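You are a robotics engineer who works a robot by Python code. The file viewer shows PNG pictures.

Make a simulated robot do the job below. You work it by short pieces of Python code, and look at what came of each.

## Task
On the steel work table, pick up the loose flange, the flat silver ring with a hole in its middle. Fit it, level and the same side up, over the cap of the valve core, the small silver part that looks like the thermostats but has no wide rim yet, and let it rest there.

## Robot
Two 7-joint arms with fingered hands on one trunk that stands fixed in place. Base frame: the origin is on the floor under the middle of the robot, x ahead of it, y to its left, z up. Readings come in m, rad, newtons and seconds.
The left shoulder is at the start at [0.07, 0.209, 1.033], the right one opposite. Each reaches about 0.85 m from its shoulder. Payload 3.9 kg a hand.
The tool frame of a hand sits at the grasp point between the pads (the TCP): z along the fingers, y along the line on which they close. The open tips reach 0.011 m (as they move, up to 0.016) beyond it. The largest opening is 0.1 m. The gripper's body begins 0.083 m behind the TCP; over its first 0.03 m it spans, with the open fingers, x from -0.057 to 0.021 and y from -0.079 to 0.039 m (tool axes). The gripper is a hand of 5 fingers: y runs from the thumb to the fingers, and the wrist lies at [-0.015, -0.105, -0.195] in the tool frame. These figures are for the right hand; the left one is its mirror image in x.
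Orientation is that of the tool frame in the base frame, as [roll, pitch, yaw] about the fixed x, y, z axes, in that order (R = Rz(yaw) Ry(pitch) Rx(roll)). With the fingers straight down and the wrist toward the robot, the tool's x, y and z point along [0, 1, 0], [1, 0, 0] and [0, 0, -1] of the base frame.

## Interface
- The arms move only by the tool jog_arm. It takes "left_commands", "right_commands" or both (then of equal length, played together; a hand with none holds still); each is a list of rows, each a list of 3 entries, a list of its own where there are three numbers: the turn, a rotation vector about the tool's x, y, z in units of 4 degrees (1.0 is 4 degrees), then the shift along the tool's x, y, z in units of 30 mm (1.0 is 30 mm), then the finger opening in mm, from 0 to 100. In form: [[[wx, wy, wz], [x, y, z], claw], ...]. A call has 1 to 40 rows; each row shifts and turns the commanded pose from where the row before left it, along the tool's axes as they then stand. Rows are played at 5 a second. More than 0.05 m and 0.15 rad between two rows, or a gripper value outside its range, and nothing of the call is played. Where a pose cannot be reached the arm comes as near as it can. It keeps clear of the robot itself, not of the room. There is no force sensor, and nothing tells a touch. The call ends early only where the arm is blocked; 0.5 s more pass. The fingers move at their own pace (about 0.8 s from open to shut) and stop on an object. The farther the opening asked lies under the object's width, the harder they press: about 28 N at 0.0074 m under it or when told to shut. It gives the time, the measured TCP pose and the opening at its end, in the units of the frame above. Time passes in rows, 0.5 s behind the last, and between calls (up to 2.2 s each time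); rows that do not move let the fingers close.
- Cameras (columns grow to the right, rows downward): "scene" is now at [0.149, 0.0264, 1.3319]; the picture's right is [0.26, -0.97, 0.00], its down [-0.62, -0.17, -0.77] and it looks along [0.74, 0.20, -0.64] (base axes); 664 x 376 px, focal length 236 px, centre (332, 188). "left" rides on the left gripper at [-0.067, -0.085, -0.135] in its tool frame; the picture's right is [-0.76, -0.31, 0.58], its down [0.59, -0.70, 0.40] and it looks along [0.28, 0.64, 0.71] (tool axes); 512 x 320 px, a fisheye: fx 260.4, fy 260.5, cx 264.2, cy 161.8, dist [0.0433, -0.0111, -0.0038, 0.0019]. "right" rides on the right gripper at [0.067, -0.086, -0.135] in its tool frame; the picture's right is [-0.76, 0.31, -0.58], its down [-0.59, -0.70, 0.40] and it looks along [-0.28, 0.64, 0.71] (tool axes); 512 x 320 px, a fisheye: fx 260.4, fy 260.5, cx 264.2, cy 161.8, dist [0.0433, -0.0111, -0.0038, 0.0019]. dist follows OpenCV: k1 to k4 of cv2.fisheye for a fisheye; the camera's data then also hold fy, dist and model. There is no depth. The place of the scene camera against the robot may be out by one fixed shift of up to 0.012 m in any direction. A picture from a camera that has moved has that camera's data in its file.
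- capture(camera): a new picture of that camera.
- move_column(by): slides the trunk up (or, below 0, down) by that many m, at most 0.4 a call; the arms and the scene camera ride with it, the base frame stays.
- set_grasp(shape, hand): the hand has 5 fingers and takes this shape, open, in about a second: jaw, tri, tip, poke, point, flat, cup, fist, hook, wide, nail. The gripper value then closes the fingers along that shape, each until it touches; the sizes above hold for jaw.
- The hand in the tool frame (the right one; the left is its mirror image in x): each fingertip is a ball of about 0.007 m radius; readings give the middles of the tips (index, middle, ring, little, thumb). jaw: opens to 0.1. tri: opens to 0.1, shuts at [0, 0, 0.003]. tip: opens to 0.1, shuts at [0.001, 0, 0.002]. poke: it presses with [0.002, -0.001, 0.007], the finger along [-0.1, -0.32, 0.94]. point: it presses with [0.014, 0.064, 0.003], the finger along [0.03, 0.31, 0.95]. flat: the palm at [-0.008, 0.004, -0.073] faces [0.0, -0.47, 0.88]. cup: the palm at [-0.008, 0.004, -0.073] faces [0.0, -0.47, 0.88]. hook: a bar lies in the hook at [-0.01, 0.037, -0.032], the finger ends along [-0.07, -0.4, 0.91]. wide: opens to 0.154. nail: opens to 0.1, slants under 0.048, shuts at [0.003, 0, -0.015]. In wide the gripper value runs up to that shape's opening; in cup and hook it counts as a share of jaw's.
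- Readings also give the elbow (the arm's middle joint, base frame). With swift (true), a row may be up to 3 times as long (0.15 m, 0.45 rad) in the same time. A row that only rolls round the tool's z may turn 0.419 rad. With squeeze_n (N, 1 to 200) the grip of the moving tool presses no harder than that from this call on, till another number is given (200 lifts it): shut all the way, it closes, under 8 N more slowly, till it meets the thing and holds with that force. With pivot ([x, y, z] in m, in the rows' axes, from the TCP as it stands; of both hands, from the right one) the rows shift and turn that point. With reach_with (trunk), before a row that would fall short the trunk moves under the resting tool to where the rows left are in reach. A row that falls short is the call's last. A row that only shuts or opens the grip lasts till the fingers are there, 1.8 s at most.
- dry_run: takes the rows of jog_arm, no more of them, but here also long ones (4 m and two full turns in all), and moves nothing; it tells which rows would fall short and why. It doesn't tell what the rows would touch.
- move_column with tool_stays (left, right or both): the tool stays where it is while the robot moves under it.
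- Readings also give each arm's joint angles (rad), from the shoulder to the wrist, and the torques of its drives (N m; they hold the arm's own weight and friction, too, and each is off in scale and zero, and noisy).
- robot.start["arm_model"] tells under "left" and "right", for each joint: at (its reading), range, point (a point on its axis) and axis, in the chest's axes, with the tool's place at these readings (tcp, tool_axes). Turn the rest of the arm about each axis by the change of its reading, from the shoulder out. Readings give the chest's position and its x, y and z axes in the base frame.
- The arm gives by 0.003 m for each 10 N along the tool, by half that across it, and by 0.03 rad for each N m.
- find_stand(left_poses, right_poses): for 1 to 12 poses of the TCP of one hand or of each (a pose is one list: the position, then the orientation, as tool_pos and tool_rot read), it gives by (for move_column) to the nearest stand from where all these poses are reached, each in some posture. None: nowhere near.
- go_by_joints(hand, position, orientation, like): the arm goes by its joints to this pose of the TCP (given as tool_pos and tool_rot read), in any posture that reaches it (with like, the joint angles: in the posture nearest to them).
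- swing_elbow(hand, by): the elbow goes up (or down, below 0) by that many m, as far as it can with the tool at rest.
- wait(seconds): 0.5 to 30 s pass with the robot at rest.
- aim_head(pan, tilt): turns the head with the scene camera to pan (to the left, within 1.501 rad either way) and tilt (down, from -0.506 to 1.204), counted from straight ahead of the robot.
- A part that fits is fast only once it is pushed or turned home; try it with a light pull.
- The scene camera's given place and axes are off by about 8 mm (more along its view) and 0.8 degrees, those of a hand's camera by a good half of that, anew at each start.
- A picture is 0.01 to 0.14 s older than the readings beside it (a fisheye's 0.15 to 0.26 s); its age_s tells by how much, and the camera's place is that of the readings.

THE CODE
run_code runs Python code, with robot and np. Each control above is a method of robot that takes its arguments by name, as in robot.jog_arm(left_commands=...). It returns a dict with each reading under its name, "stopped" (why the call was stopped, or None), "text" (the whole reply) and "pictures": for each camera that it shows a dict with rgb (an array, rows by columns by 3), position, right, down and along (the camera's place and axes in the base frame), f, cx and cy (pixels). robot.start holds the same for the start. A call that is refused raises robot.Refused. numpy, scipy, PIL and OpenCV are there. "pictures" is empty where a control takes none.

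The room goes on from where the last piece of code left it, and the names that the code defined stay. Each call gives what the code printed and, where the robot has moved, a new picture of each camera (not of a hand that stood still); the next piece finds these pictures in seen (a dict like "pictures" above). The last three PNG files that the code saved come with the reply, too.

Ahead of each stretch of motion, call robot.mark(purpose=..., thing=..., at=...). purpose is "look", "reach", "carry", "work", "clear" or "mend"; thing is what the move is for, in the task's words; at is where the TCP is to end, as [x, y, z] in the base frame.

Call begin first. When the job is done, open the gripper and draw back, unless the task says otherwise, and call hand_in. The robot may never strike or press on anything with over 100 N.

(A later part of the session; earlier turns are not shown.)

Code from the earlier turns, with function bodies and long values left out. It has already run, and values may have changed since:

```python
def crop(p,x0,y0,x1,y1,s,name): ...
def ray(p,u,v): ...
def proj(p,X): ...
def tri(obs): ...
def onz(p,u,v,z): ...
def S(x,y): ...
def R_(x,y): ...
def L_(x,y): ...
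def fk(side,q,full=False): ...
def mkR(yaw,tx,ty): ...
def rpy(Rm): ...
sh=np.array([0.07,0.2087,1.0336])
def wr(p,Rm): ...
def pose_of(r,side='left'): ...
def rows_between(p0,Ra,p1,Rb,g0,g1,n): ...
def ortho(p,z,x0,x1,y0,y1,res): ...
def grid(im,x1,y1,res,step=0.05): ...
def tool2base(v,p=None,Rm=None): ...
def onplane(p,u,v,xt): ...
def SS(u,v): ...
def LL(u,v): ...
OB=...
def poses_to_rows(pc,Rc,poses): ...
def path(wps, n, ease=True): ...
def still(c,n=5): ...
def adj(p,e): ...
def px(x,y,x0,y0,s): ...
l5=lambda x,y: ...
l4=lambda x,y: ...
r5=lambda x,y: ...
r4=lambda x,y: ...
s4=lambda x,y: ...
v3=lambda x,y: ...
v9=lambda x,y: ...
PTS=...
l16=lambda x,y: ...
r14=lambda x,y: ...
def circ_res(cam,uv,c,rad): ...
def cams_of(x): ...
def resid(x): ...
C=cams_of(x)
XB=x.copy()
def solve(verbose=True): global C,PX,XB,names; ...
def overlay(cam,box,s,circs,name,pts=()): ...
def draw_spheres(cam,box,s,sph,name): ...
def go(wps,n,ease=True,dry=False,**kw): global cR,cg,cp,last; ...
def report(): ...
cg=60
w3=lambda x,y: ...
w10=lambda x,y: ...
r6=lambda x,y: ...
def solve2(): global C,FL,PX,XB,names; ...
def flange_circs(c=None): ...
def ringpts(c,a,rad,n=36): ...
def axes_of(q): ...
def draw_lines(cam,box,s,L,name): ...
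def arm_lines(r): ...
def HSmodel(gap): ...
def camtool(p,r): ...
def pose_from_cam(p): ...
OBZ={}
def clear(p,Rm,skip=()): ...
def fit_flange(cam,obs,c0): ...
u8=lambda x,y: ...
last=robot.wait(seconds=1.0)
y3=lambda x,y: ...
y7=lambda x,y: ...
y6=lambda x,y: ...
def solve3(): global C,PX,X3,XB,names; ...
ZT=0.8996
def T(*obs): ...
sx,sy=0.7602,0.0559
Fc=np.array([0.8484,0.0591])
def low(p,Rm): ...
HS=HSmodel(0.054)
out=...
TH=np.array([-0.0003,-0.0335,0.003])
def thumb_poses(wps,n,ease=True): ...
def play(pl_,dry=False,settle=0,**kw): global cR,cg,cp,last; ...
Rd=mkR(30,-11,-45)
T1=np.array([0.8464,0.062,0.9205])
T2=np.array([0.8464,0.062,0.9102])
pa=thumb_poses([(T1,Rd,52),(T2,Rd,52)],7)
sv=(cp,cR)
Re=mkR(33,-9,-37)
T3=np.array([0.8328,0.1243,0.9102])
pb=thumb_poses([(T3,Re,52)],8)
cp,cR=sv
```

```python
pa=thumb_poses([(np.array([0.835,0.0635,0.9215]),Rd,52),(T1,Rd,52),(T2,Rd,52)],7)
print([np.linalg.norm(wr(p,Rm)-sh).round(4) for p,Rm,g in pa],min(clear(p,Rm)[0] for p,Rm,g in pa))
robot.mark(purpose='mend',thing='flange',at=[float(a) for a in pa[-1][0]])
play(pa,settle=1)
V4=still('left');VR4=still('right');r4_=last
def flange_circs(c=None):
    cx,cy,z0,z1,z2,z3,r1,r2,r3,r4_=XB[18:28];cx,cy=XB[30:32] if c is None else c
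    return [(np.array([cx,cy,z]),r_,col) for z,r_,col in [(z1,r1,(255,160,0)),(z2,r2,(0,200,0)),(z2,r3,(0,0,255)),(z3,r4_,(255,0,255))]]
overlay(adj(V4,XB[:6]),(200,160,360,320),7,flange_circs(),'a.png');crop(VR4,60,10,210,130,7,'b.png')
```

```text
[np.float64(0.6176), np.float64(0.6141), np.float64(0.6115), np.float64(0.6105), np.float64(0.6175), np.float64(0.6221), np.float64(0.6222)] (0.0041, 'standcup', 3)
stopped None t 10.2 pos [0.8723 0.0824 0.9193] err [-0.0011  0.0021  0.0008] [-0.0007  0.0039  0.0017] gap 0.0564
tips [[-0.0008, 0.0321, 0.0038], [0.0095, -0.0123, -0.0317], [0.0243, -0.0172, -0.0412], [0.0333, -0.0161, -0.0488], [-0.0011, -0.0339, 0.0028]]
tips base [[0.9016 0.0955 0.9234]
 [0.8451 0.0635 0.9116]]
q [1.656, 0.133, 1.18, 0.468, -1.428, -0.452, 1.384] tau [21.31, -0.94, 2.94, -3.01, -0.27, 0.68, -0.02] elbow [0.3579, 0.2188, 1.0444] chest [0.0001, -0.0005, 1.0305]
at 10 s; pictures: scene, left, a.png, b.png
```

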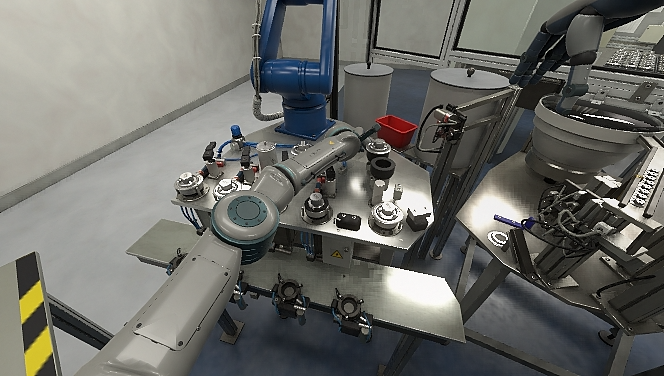

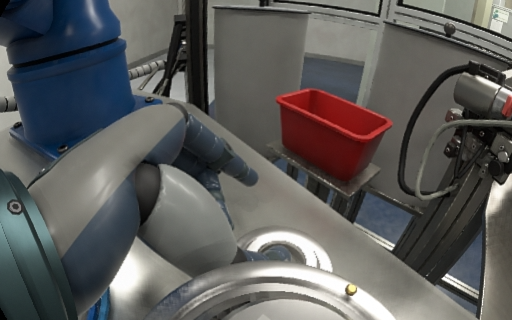

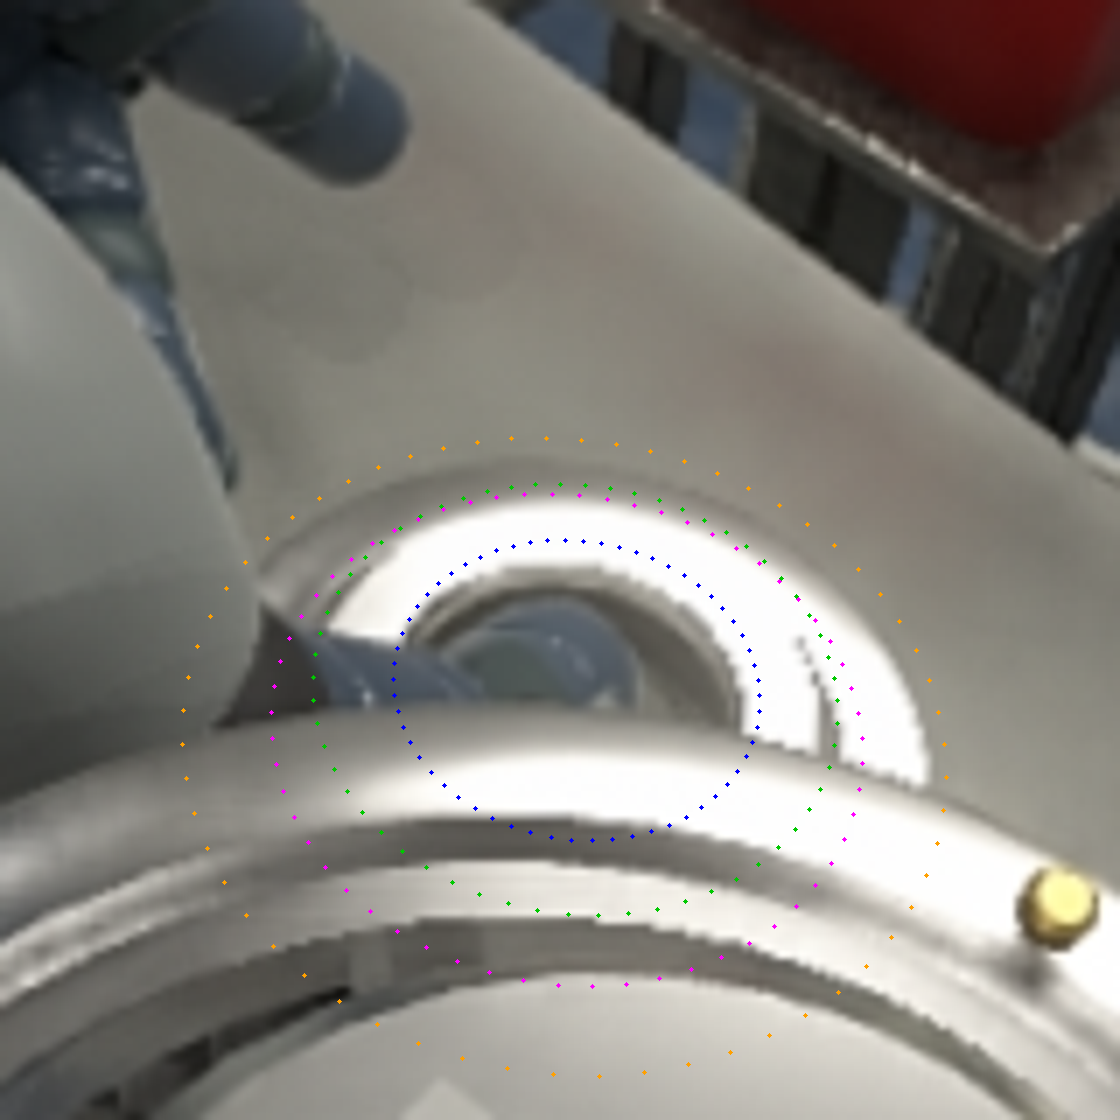

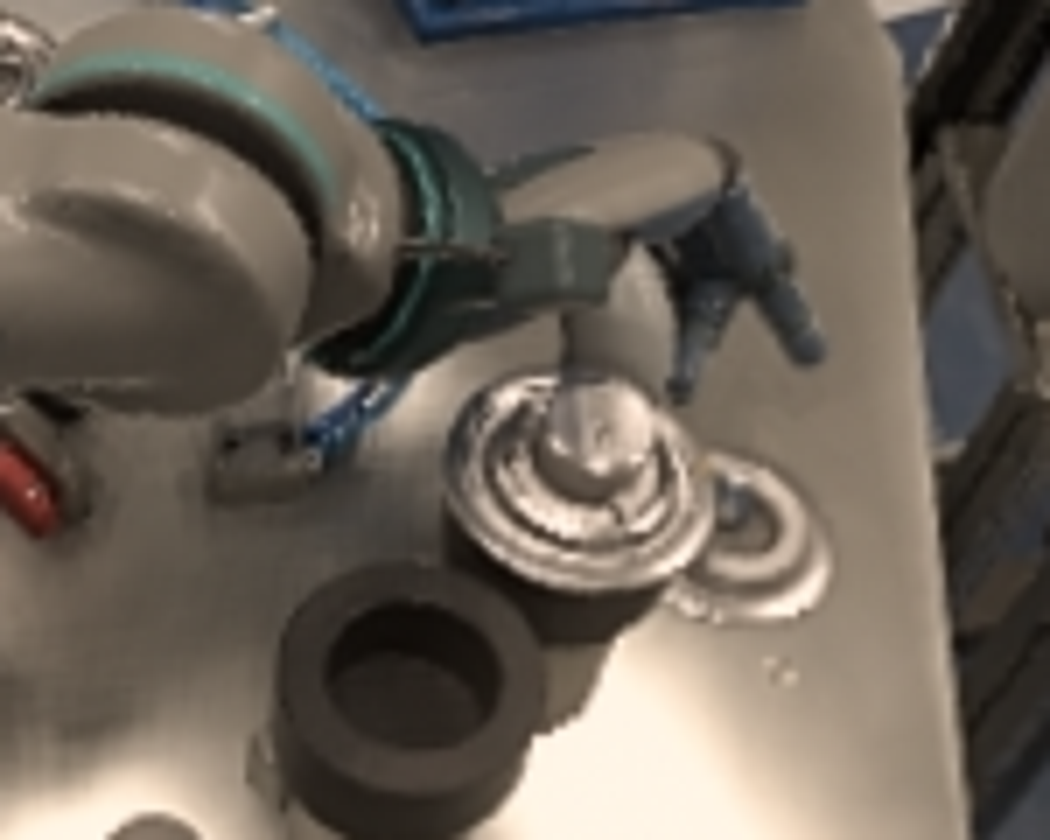

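```python
Rg=mkR(32,-0.8,-34)
T3=np.array([0.8328,0.1243,0.9088])
pb=thumb_poses([(np.array([0.8456,0.067,0.9088]),Rd,52),(T3,Re,52)],8)
sv=(cp,cR);cp,cR=pb[-1][0],pb[-1][1]
Hh=np.array([0.835,0.115,0.9225])
pc=thumb_poses([(np.array([0.8335,0.1205,0.9195]),mkR(33,-7,-36),52),(Hh+Rg@TH,Rg,52)],6);cp,cR=sv
pl_=pb+[pb[-1]]+pc
print(max(np.linalg.norm(wr(p,Rm)-sh).round(4) for p,Rm,g in pl_),min(clear(p,Rm)[0] for p,Rm,g in pl_));print(np.array([p+Rm@TH for p,Rm,g in pl_]))
robot.mark(purpose='mend',thing='flange',at=[float(a) for a in Hh])
play(pl_,settle=2)
V5=still('left');VR5=still('right');r5_=last
print(pose_from_cam(V5)[0])
overlay(adj(V5,XB[:6]),(190,150,350,310),7,flange_circs((0.835,0.115)),'a.png');crop(VR5,60,10,210,130,7,'b.png')
```

```text
0.6225 (0.0099, 'cl3', 19)
[[0.8457 0.0666 0.9088]
 [0.8443 0.0739 0.9088]
 [0.8426 0.0829 0.9088]
 [0.8405 0.0928 0.9088]
 [0.8383 0.1028 0.9088]
 [0.8361 0.112  0.9088]
 [0.8341 0.1195 0.9088]
 [0.8328 0.1243 0.9088]
 [0.8328 0.1243 0.9088]
 [0.8334 0.1228 0.9153]
 [0.8334 0.1195 0.9195]
 [0.8301 0.1142 0.9196]
 [0.8229 0.1074 0.9197]
 [0.8142 0.1005 0.9197]
 [0.8076 0.0956 0.9197]]
stopped None t 13.8 pos [0.8361 0.1157 0.9237] err [0.0011 0.0007 0.0012] [-0.0014  0.0014 -0.0009] gap 0.0562
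tips [[-0.0008, 0.0321, 0.0038], [0.0095, -0.0123, -0.0317], [0.0243, -0.0172, -0.0412], [0.0333, -0.0161, -0.0488], [0.0009, -0.0349, 0.0035]]
tips base [[0.8648 0.1304 0.9215]
 [0.8072 0.0962 0.9198]]
q [1.78, 0.234, 1.15, 0.627, -1.248, -0.829, 1.466] tau [20.94, -0.58, 4.27, -3.74, -0.19, 0.45, -0.02] elbow [0.3524, 0.2477, 1.0776] chest [0.0002, -0.0009, 1.0305]
[0.8348 0.1158 0.9238]
at 14 s; pictures: scene, left, a.png, b.png
```

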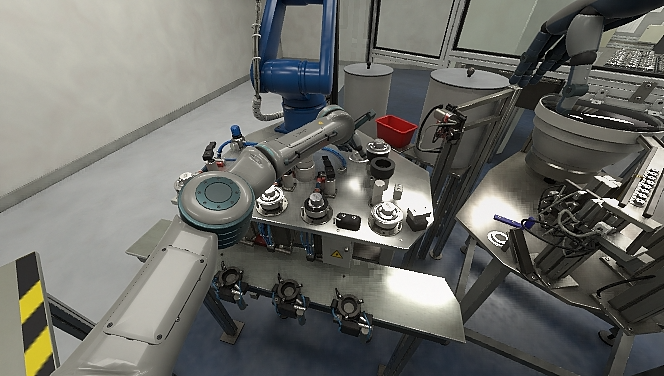

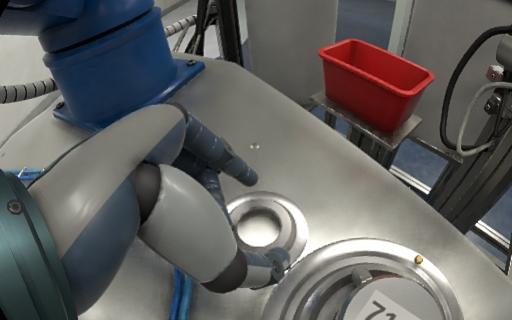

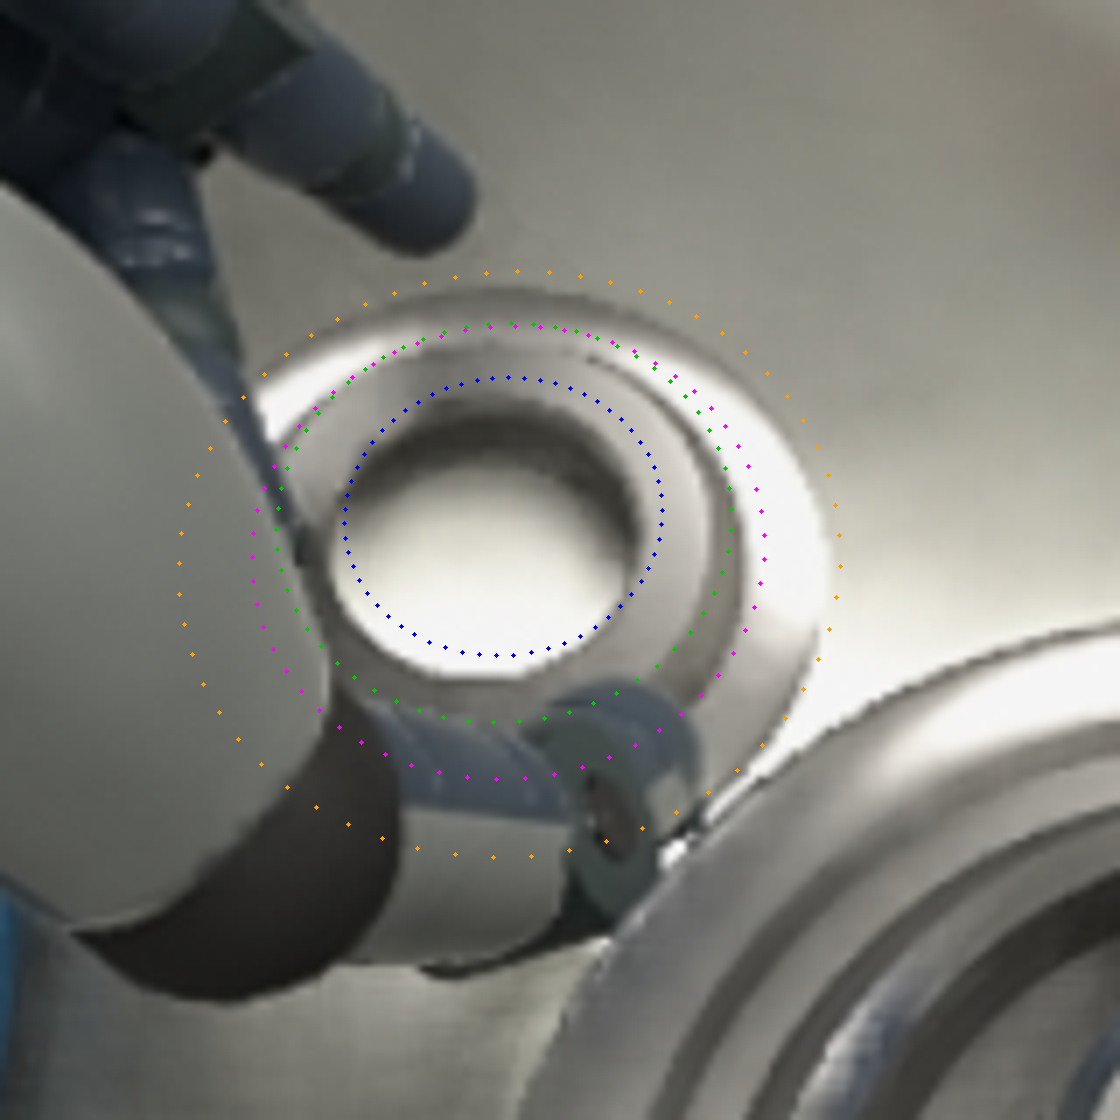

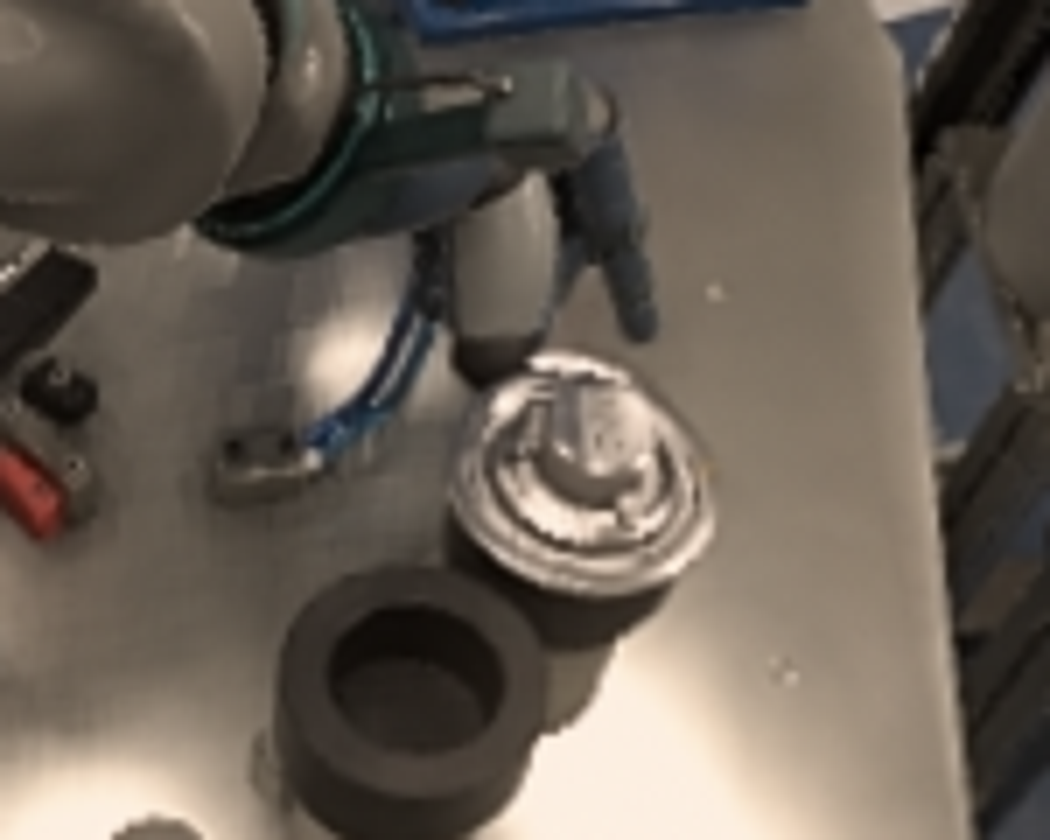

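```python
u7=lambda x,y:px(x,y,190,150,7)
obs5={'hole':[u7(*a) for a in [(330,550),(345,480),(400,420),(480,398),(560,410),(618,458),(640,530),(622,605),(570,658),(490,679),(410,668),(355,622)]],
'outtop':[u7(*a) for a in [(262,372),(330,325),(410,295),(500,287),(600,298),(700,342),(775,410),(822,500),(830,580),(812,680),(770,765)]],
'hubtop':[u7(*a) for a in [(290,440),(340,385),(590,360),(660,402),(700,470),(712,540),(700,615),(665,675)]],
'hubbase':[u7(*a) for a in [(690,430),(735,510),(745,590),(722,675)]]}
c5v=adj(V5,XB[:6]);c5=fit_flange(c5v,obs5,[0.835,0.115])
print([(n,(proj(c5v,PX[n])[0]+.5)*3) for n in ['scrA','bl1','bl3','brass','tray','tray2']])
crop(V5,0,0,512,320,3,'a.png')
p5,R5=pose_from_cam(V5);print('flange in tool',R5.T@(np.r_[c5,XB[22]]-p5))
```

```text
free z [0.8309 0.1158 0.0023] 0.570426616377924 fixed z [0.8322 0.116 ] 0.6460739166183537
[('scrA', array([760.453 , 439.5526])), ('bl1', array([572.564 , 188.6953])), ('bl3', array([180.1563, 317.0936])), ('brass', array([1251.8153,  784.5316])), ('tray', array([1175.1525,  449.1912])), ('tray2', array([1264.442,  362.942]))]
flange in tool [ 0.0103 -0.0023  0.0126]
at 14 s; pictures: a.png
```

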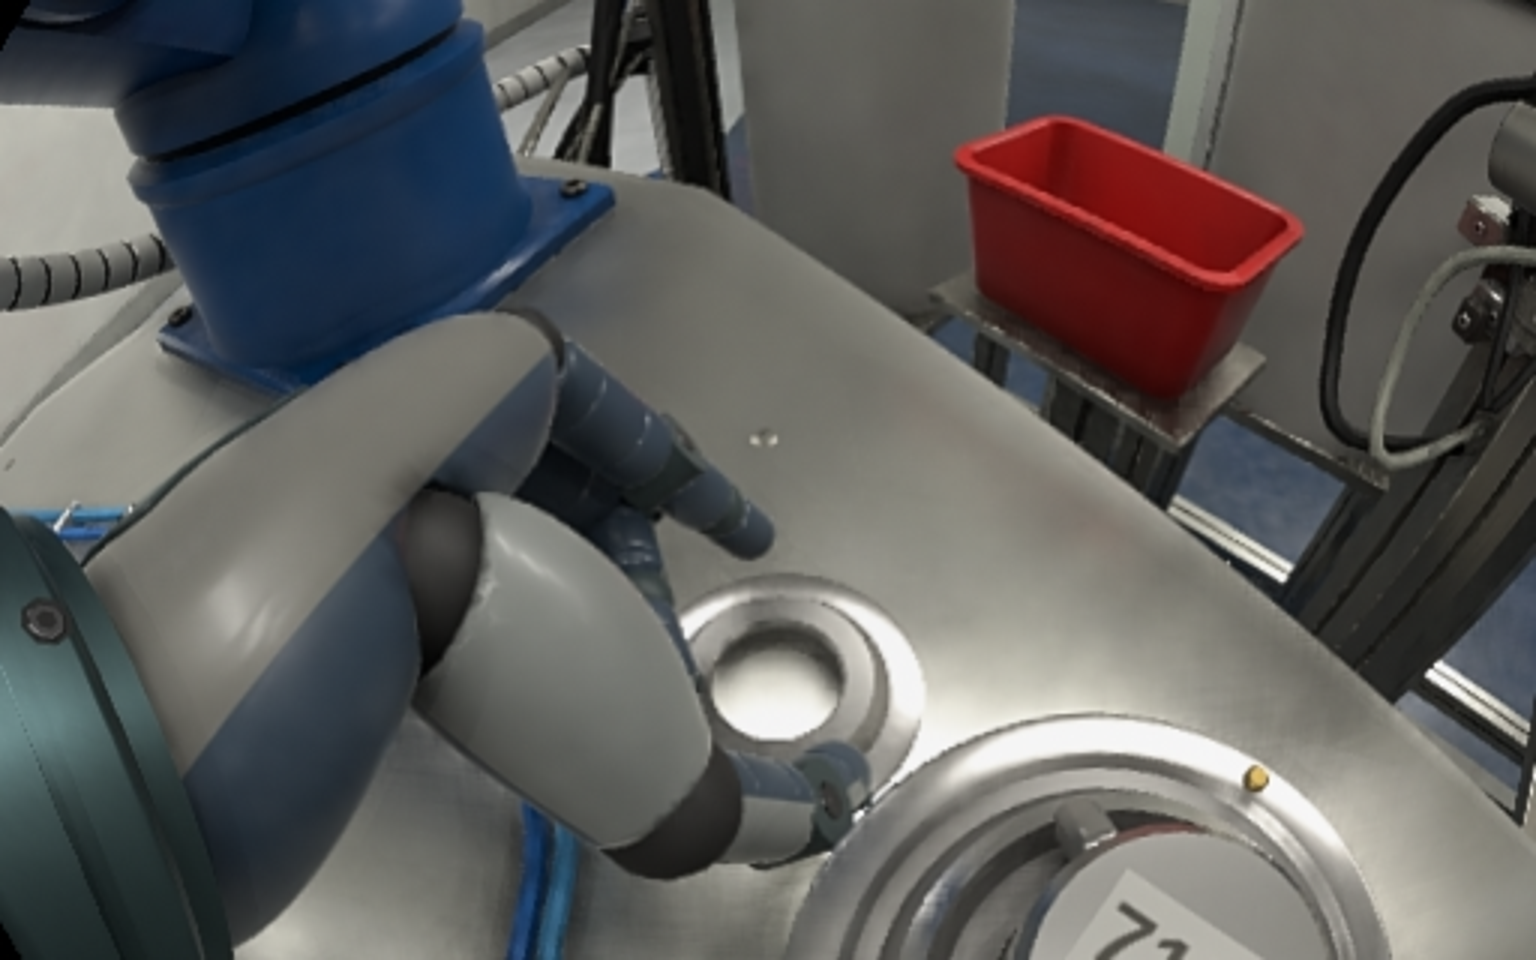

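```python
G=np.array([0.831,0.1178,0.911])
robot.mark(purpose='reach',thing='flange',at=[float(a) for a in G])
pl_=[(G+[0.0008,-0.0005,0.008],Rg,52),(G+[0,0,0.003],Rg,52),(G,Rg,52)]
play(pl_,settle=1)
V6=still('left');r6_=last;print(pose_from_cam(V6)[0])
overlay(adj(V6,XB[:6]),(190,150,350,310),7,flange_circs((0.8315,0.116)),'a.png')
```

```text
stopped None t 15.0 pos [0.8295 0.1194 0.9161] err [-0.0015  0.0016  0.0051] [-0.0043 -0.0037  0.0007] gap 0.0384
tips [[-0.0027, 0.0261, 0.0039], [0.0089, -0.0146, -0.0357], [0.0237, -0.0166, -0.0445], [0.0335, -0.0178, -0.0522], [0.0, -0.0294, 0.0026]]
tips base [[0.854  0.1295 0.9149]
 [0.8054 0.1026 0.9134]]
q [1.747, 0.286, 1.222, 0.703, -1.381, -0.82, 1.529] tau [14.73, 0.81, 1.87, -1.7, -0.2, -0.56, -0.05] elbow [0.353, 0.2623, 1.0762] chest [-0.0014, -0.0009, 1.037]
[0.8301 0.1179 0.9149]
at 15 s; pictures: scene, left, a.png
```

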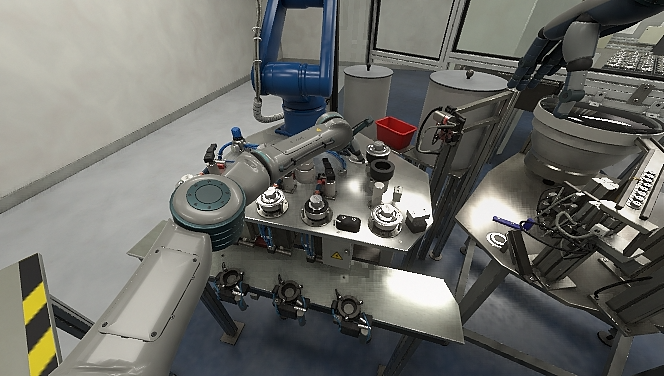

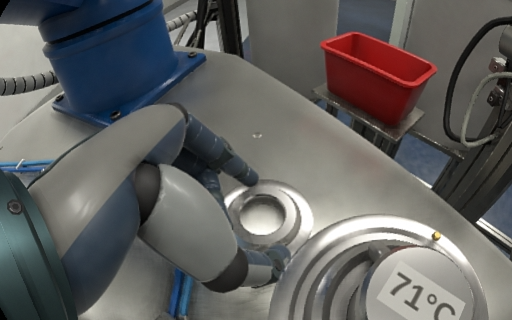

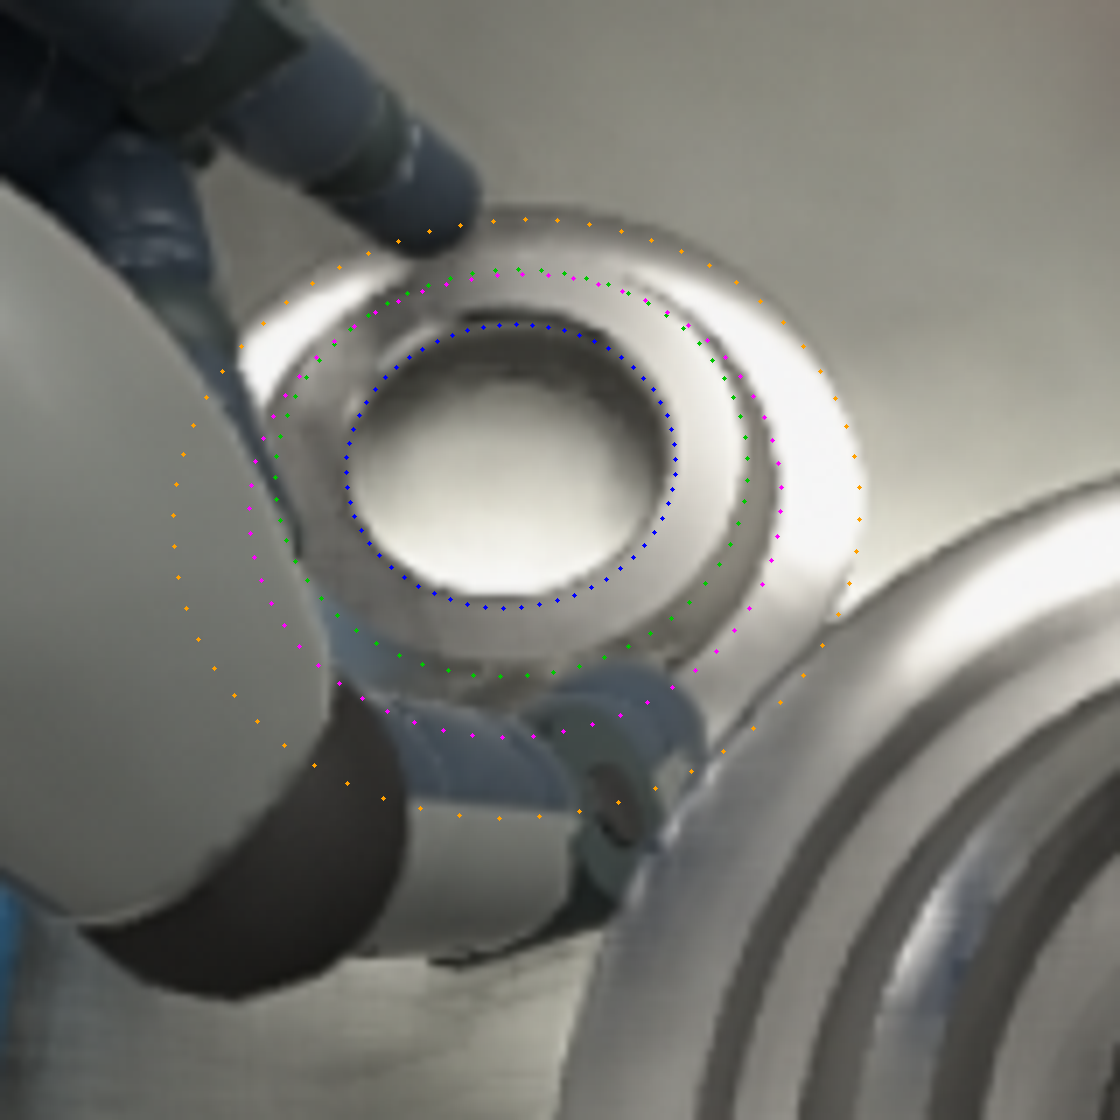

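```python
last=robot.wait(seconds=0.5);report()
V6=still('left');r6_=last;print(pose_from_cam(V6)[0])
p6,R6=pose_from_cam(V6);t6=tool2base(np.array(last['left_fingertips']),p6,R6)
overlay(adj(V6,XB[:6]),(190,150,350,310),7,flange_circs((0.8315,0.116)),'a.png',[(t6[0],(255,0,0)),(t6[4],(255,0,0))]);crop(V6,200,160,330,290,8,'b.png')
```

```text
stopped None t 15.5 pos [0.8303 0.1218 0.913 ] err [-0.0007  0.004   0.002 ] [-0.0017  0.0024 -0.0059] gap 0.0476
tips [[-0.0002, 0.0294, 0.0036], [0.0096, -0.0116, -0.033], [0.0238, -0.017, -0.0417], [0.0326, -0.0158, -0.0492], [-0.0008, -0.0304, 0.003]]
tips base [[0.8563 0.1357 0.9105]
 [0.8059 0.1036 0.9106]]
q [1.744, 0.286, 1.222, 0.7, -1.377, -0.824, 1.525] tau [19.43, -1.29, 4.23, -2.19, -0.15, 0.07, -0.14] elbow [0.3519, 0.2622, 1.0739] chest [0.0005, -0.0006, 1.0366]
[0.8312 0.1192 0.9109]
at 16 s; pictures: scene, left, a.png, b.png
```

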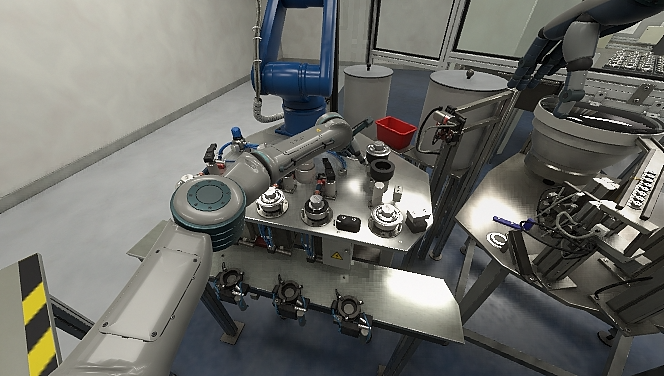

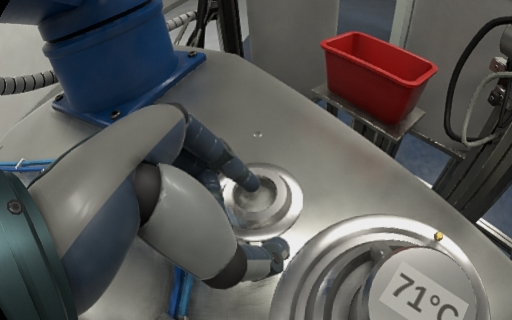

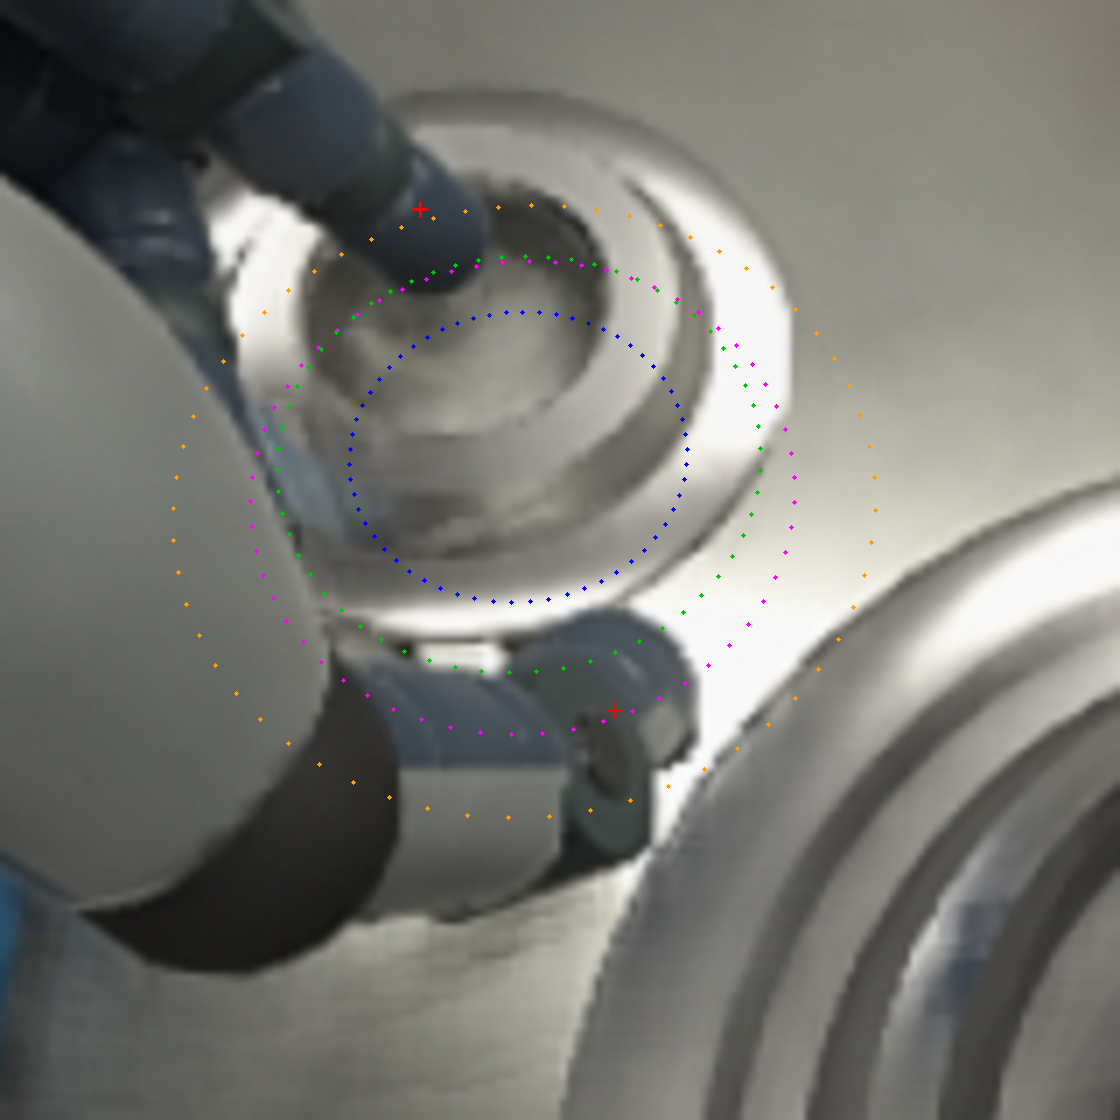

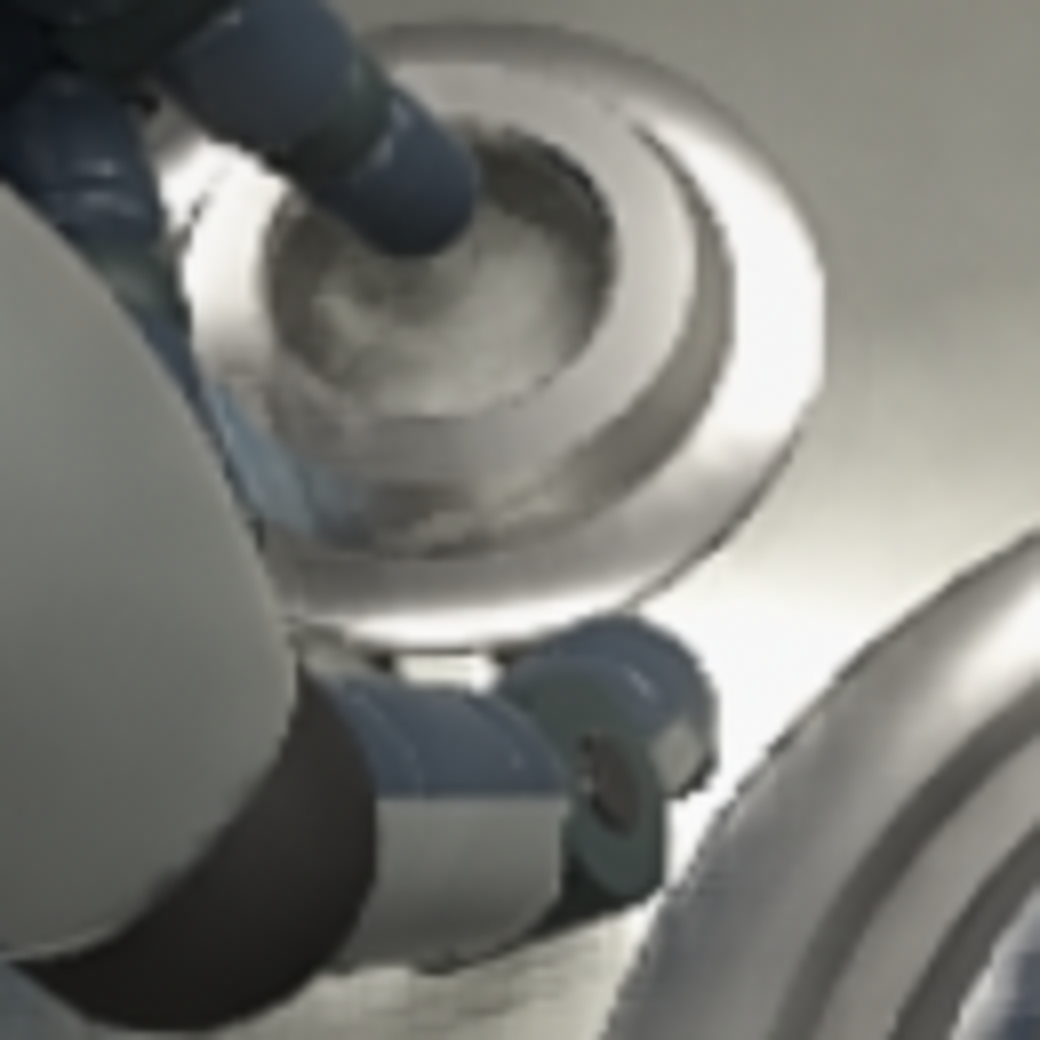

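```python
u8=lambda x,y:px(x,y,200,160,8)
obs6={'hole':[u8(*a) for a in [(265,280),(280,210),(490,125),(560,150),(605,205),(615,265),(590,340),(530,398),(440,420),(350,402),(290,355)]],
'outtop':[u8(*a) for a in [(370,32),(470,20),(590,35),(700,90),(785,180),(825,280)]],
'outbot':[u8(*a) for a in [(815,400),(770,490),(700,565),(630,610),(440,657),(350,648)]],
'hubtop':[u8(*a) for a in [(640,130),(685,205),(697,270),(675,350),(620,420),(540,470),(420,490),(187,270)]],
'hubbase':[u8(*a) for a in [(690,170),(730,260),(730,350),(690,440),(610,510),(520,548),(420,560)]]}
c6=fit_flange(adj(V6,XB[:6]),obs6,[0.848,0.127])
HS=HSmodel(0.054);out=[]
for yaw in range(24,56,2):
    for b in range(-26,-48,-1):
      Rm=mkR(yaw,0,b);p=np.r_[c6,0.914];d=np.linalg.norm(wr(p,Rm)-sh-[0,0,0.003])
      if d<0.619:out.append((min(clear(p,Rm)[0][0],clear(p+[0,0,0.02],Rm)[0][0]),yaw,b,round(d,4),clear(p,Rm)[:3]))
for o in sorted(out)[::-1][:6]:print(o)
```

```text
free z [ 0.8482  0.1268 -0.0012] 0.2675063036792681 fixed z [0.8475 0.1267] 0.2992107577677594
(0.0104, 40, -36, np.float64(0.6184), [(0.0104, 'hose2', 11), (0.0104, 'hose3', 11), (0.0165, 'hose1', 8)])
(0.0097, 42, -36, np.float64(0.6179), [(0.0097, 'hose2', 11), (0.0113, 'hose3', 11), (0.0164, 'hose1', 8)])
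(0.0094, 40, -37, np.float64(0.6164), [(0.0094, 'hose2', 11), (0.0094, 'hose3', 11), (0.0155, 'hose1', 8)])
(0.0092, 44, -36, np.float64(0.6178), [(0.0092, 'hose2', 11), (0.0123, 'hose3', 11), (0.0164, 'hose1', 8)])
(0.009, 46, -36, np.float64(0.6178), [(0.009, 'hose2', 11), (0.0136, 'hose3', 11), (0.0164, 'hose1', 8)])
(0.0089, 50, -36, np.float64(0.6188), [(0.0089, 'hose2', 11), (0.0147, 'hose3', 10), (0.0164, 'hose1', 8)])
at 16 s; pictures: none, as the robot has not moved
```

```python
Rg=mkR(42,-0.3,-36)
MID=np.array([-0.0004,-0.0008,0.0034])
def tcp_for(c,zball,Rm):return np.r_[c,zball]-Rm@MID
Hh=tcp_for(c6,0.9195,Rg)-[0,0.0008,0];print(Hh)
robot.mark(purpose='mend',thing='flange',at=[float(a) for a in Hh])
pl_=path([(cp,cR,52),(cp+[0,0,0.0115],cR,52),(Hh,Rg,52)],6)
play(pl_,settle=2,squeeze_n=3)
V7=still('left');r7_=last;print(pose_from_cam(V7)[0])
overlay(adj(V7,XB[:6]),(190,150,350,310),7,flange_circs(c6),'a.png')
```

```text
[0.8465 0.1281 0.922 ]
stopped None t 17.4 pos [0.8464 0.1298 0.9229] err [-0.0001  0.0017  0.0009] [-0.0019 -0.0047  0.0016] gap 0.0534
tips [[-0.0005, 0.034, 0.0034], [0.0092, -0.0118, -0.0324], [0.0238, -0.0176, -0.041], [0.0326, -0.0161, -0.0494], [0.0005, -0.0336, 0.0026]]
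tips base [[0.8733 0.1508 0.9207]
 [0.8222 0.1065 0.9202]]
q [1.752, 0.199, 1.154, 0.586, -1.401, -0.859, 1.731] tau [21.88, -0.11, 3.6, -3.01, -0.48, 0.52, 0.05] elbow [0.3558, 0.2385, 1.0745] chest [0.0006, -0.0006, 1.0367]
[0.8458 0.1285 0.9223]
at 17 s; pictures: scene, left, a.png
```

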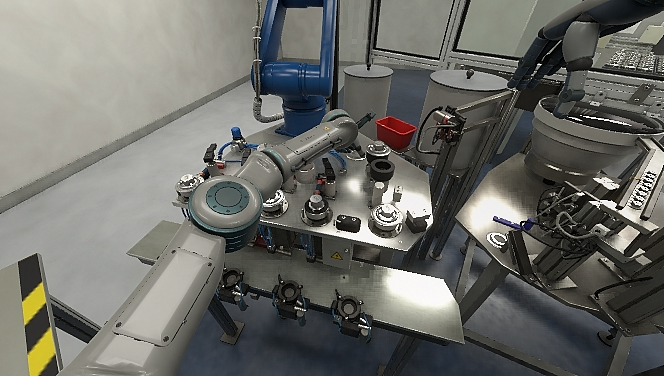

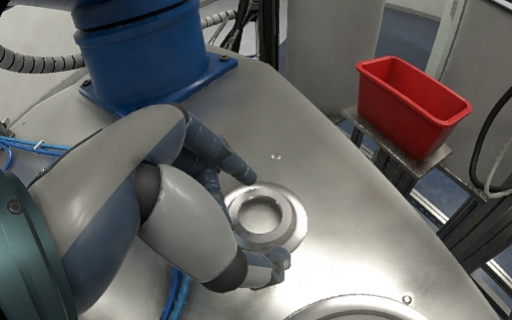

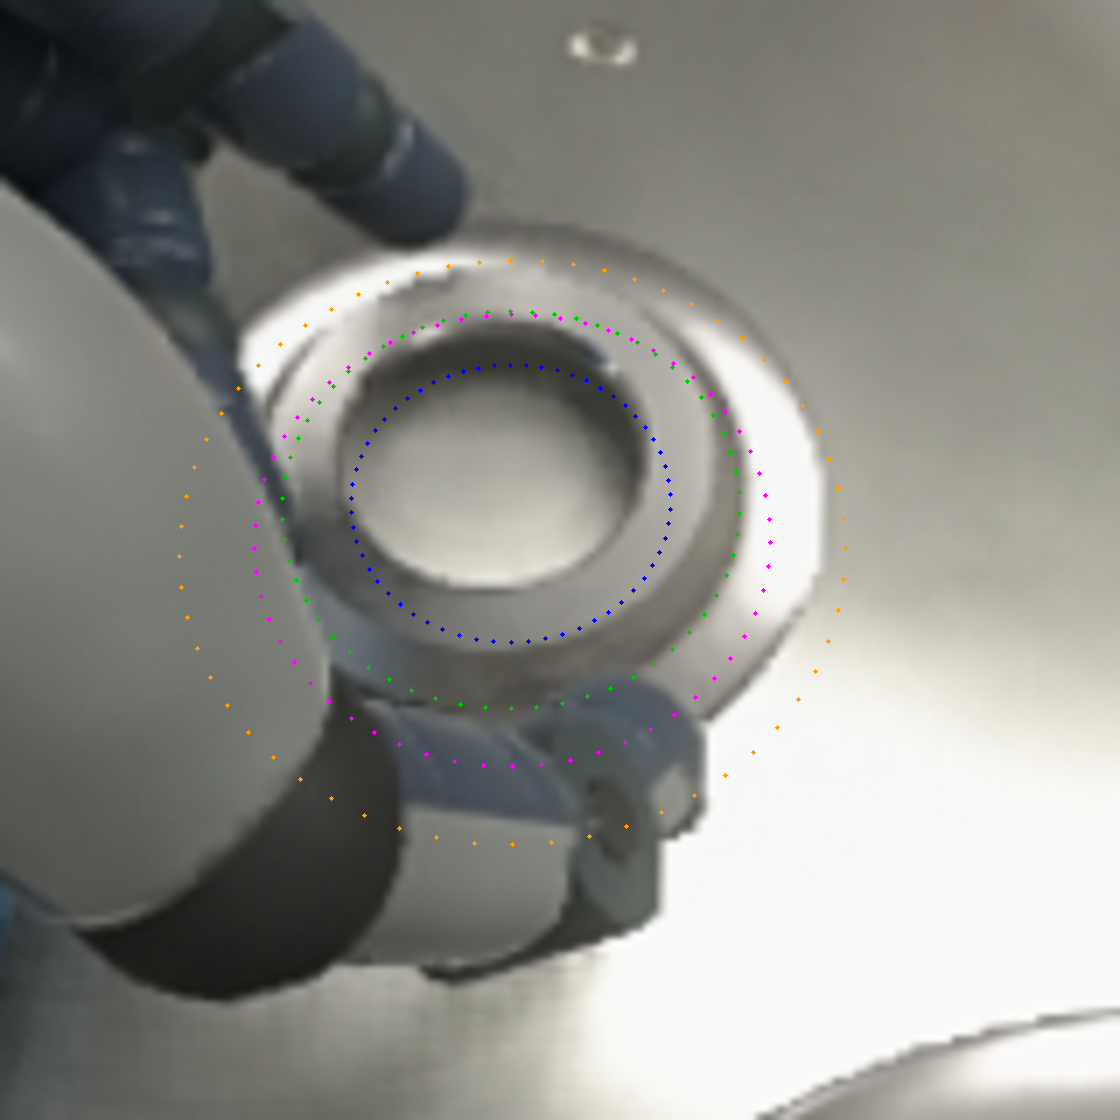

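```python
obs7={'hole':[u7(*a) for a in [(338,465),(352,400),(410,342),(490,320),(570,332),(625,380),(648,455),(628,520),(575,570),(490,590),(420,576),(362,535)]],
'outtop':[u7(*a) for a in [(240,335),(300,280),(480,217),(560,222),(650,250),(740,310),(800,395),(825,490)]],
'outbot':[u7(*a) for a in [(812,600),(770,665),(720,715)]],
'hubtop':[u7(*a) for a in [(275,410),(310,340),(380,292),(690,360),(714,440),(705,520),(665,585),(590,635),(500,652)]],
'hubbase':[u7(*a) for a in [(700,355),(742,440),(745,530),(715,615),(665,668),(500,715),(420,708)]]}
c7v=adj(V7,XB[:6]);c7=fit_flange(c7v,obs7,[0.85,0.13])
print((proj(c7v,PX['scrA'])[0]+.5-[190,150])*7,onz(c7v,*u7(602,45),PX['scrA'][2]),PX['scrA'])
X,e=tri([(C['L0'],*PTS['scrA'][1][1:]),(c7v,*u7(602,45)),(c5v,*px(764,438,0,0,3)),(C['R0'],*PTS['scrA'][2][1:])]);print(X,e)
print((proj(c7v,np.array([PX['bl1'],PX['bl3'],PX['tray'],PX['tray2'],PX['brass']]))+.5)*3)
crop(V7,0,0,512,320,3,'a.png')
```

```text
free z [0.8511 0.1302 0.0016] 0.45427766822960003 fixed z [0.852  0.1305] 0.47736172696426665
[602.4731  48.5325] [0.9173 0.1447 0.8992] [0.9167 0.1444 0.8992]
[0.9156 0.1444 0.8998] [array([ 0.2, -0.1]), array([-0.4,  0.9]), array([-1.5,  0.9]), array([ 0.9, -0.2])]
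[[ 674.9577  175.7567]
 [ 262.0395  248.2865]
 [1252.9302  537.4327]
 [1356.0363  457.8449]
 [1283.2829  988.4098]]
at 17 s; pictures: a.png
```

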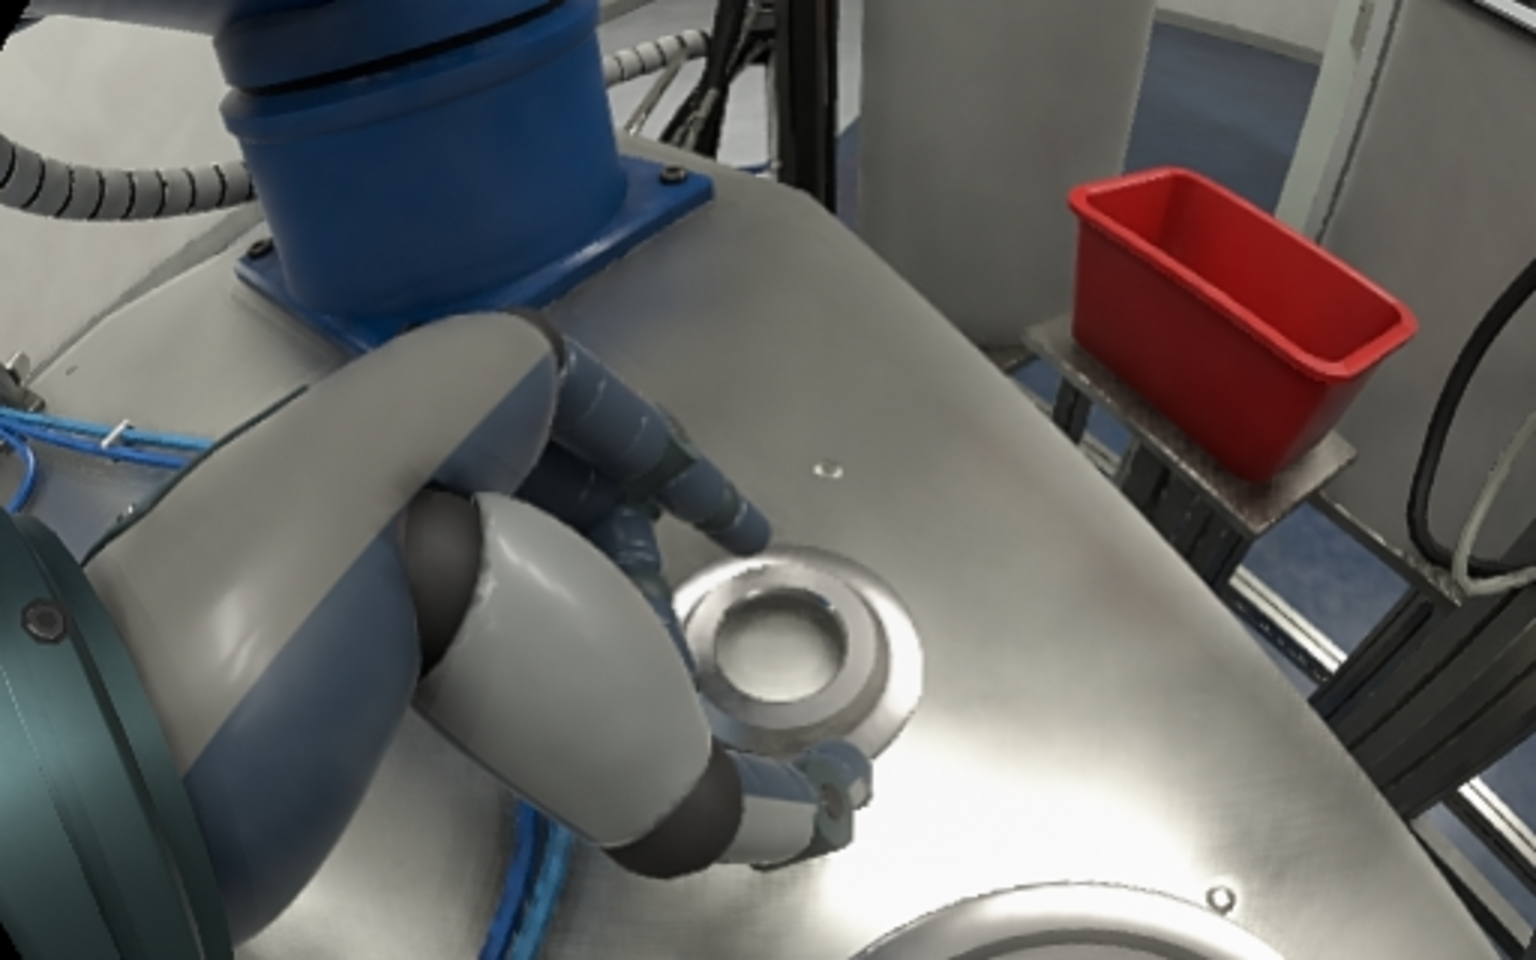

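```python
Rg=mkR(42,-0.3,-37);c7=np.array([0.8515,0.1303])
G=tcp_for(c7,0.9092,Rg)-[-0.0003,0.0008,0];print(G,np.linalg.norm(wr(G,Rg)-sh))
robot.mark(purpose='reach',thing='flange',at=[float(a) for a in G])
pl_=[(G+[-0.001,-0.001,0.009],Rg,52),(G+[0,0,0.005],Rg,52),(G+[0,0,0.002],Rg,52),(G,Rg,52)]
play(pl_,settle=3,squeeze_n=3)
V8=still('left');r8_=last;p8,R8=pose_from_cam(V8);print(p8);t8=tool2base(np.array(last['left_fingertips']),p8,R8)
overlay(adj(V8,XB[:6]),(190,150,350,310),7,flange_circs(c7),'a.png',[(t8[0],(255,0,0)),(t8[4],(255,0,0))])
```

```text
[0.8508 0.1318 0.9117] 0.6182924733079941
stopped None t 19.2 pos [0.8498 0.1328 0.9126] err [-0.001   0.001   0.0009] [0.0015 0.0058 0.0007] gap 0.0525
tips [[-0.0005, 0.034, 0.0034], [0.0092, -0.0118, -0.0324], [0.0238, -0.0176, -0.041], [0.0326, -0.0161, -0.0494], [0.0005, -0.0336, 0.0026]]
tips base [[0.8767 0.1537 0.9103]
 [0.8256 0.1095 0.9101]]
q [1.723, 0.183, 1.159, 0.534, -1.388, -0.831, 1.689] tau [20.74, 0.18, 2.87, -2.68, -0.39, 0.32, 0.0] elbow [0.3554, 0.2357, 1.0688] chest [0.0004, -0.0007, 1.0367]
[0.8509 0.1316 0.9125]
at 19 s; pictures: scene, left, a.png
```

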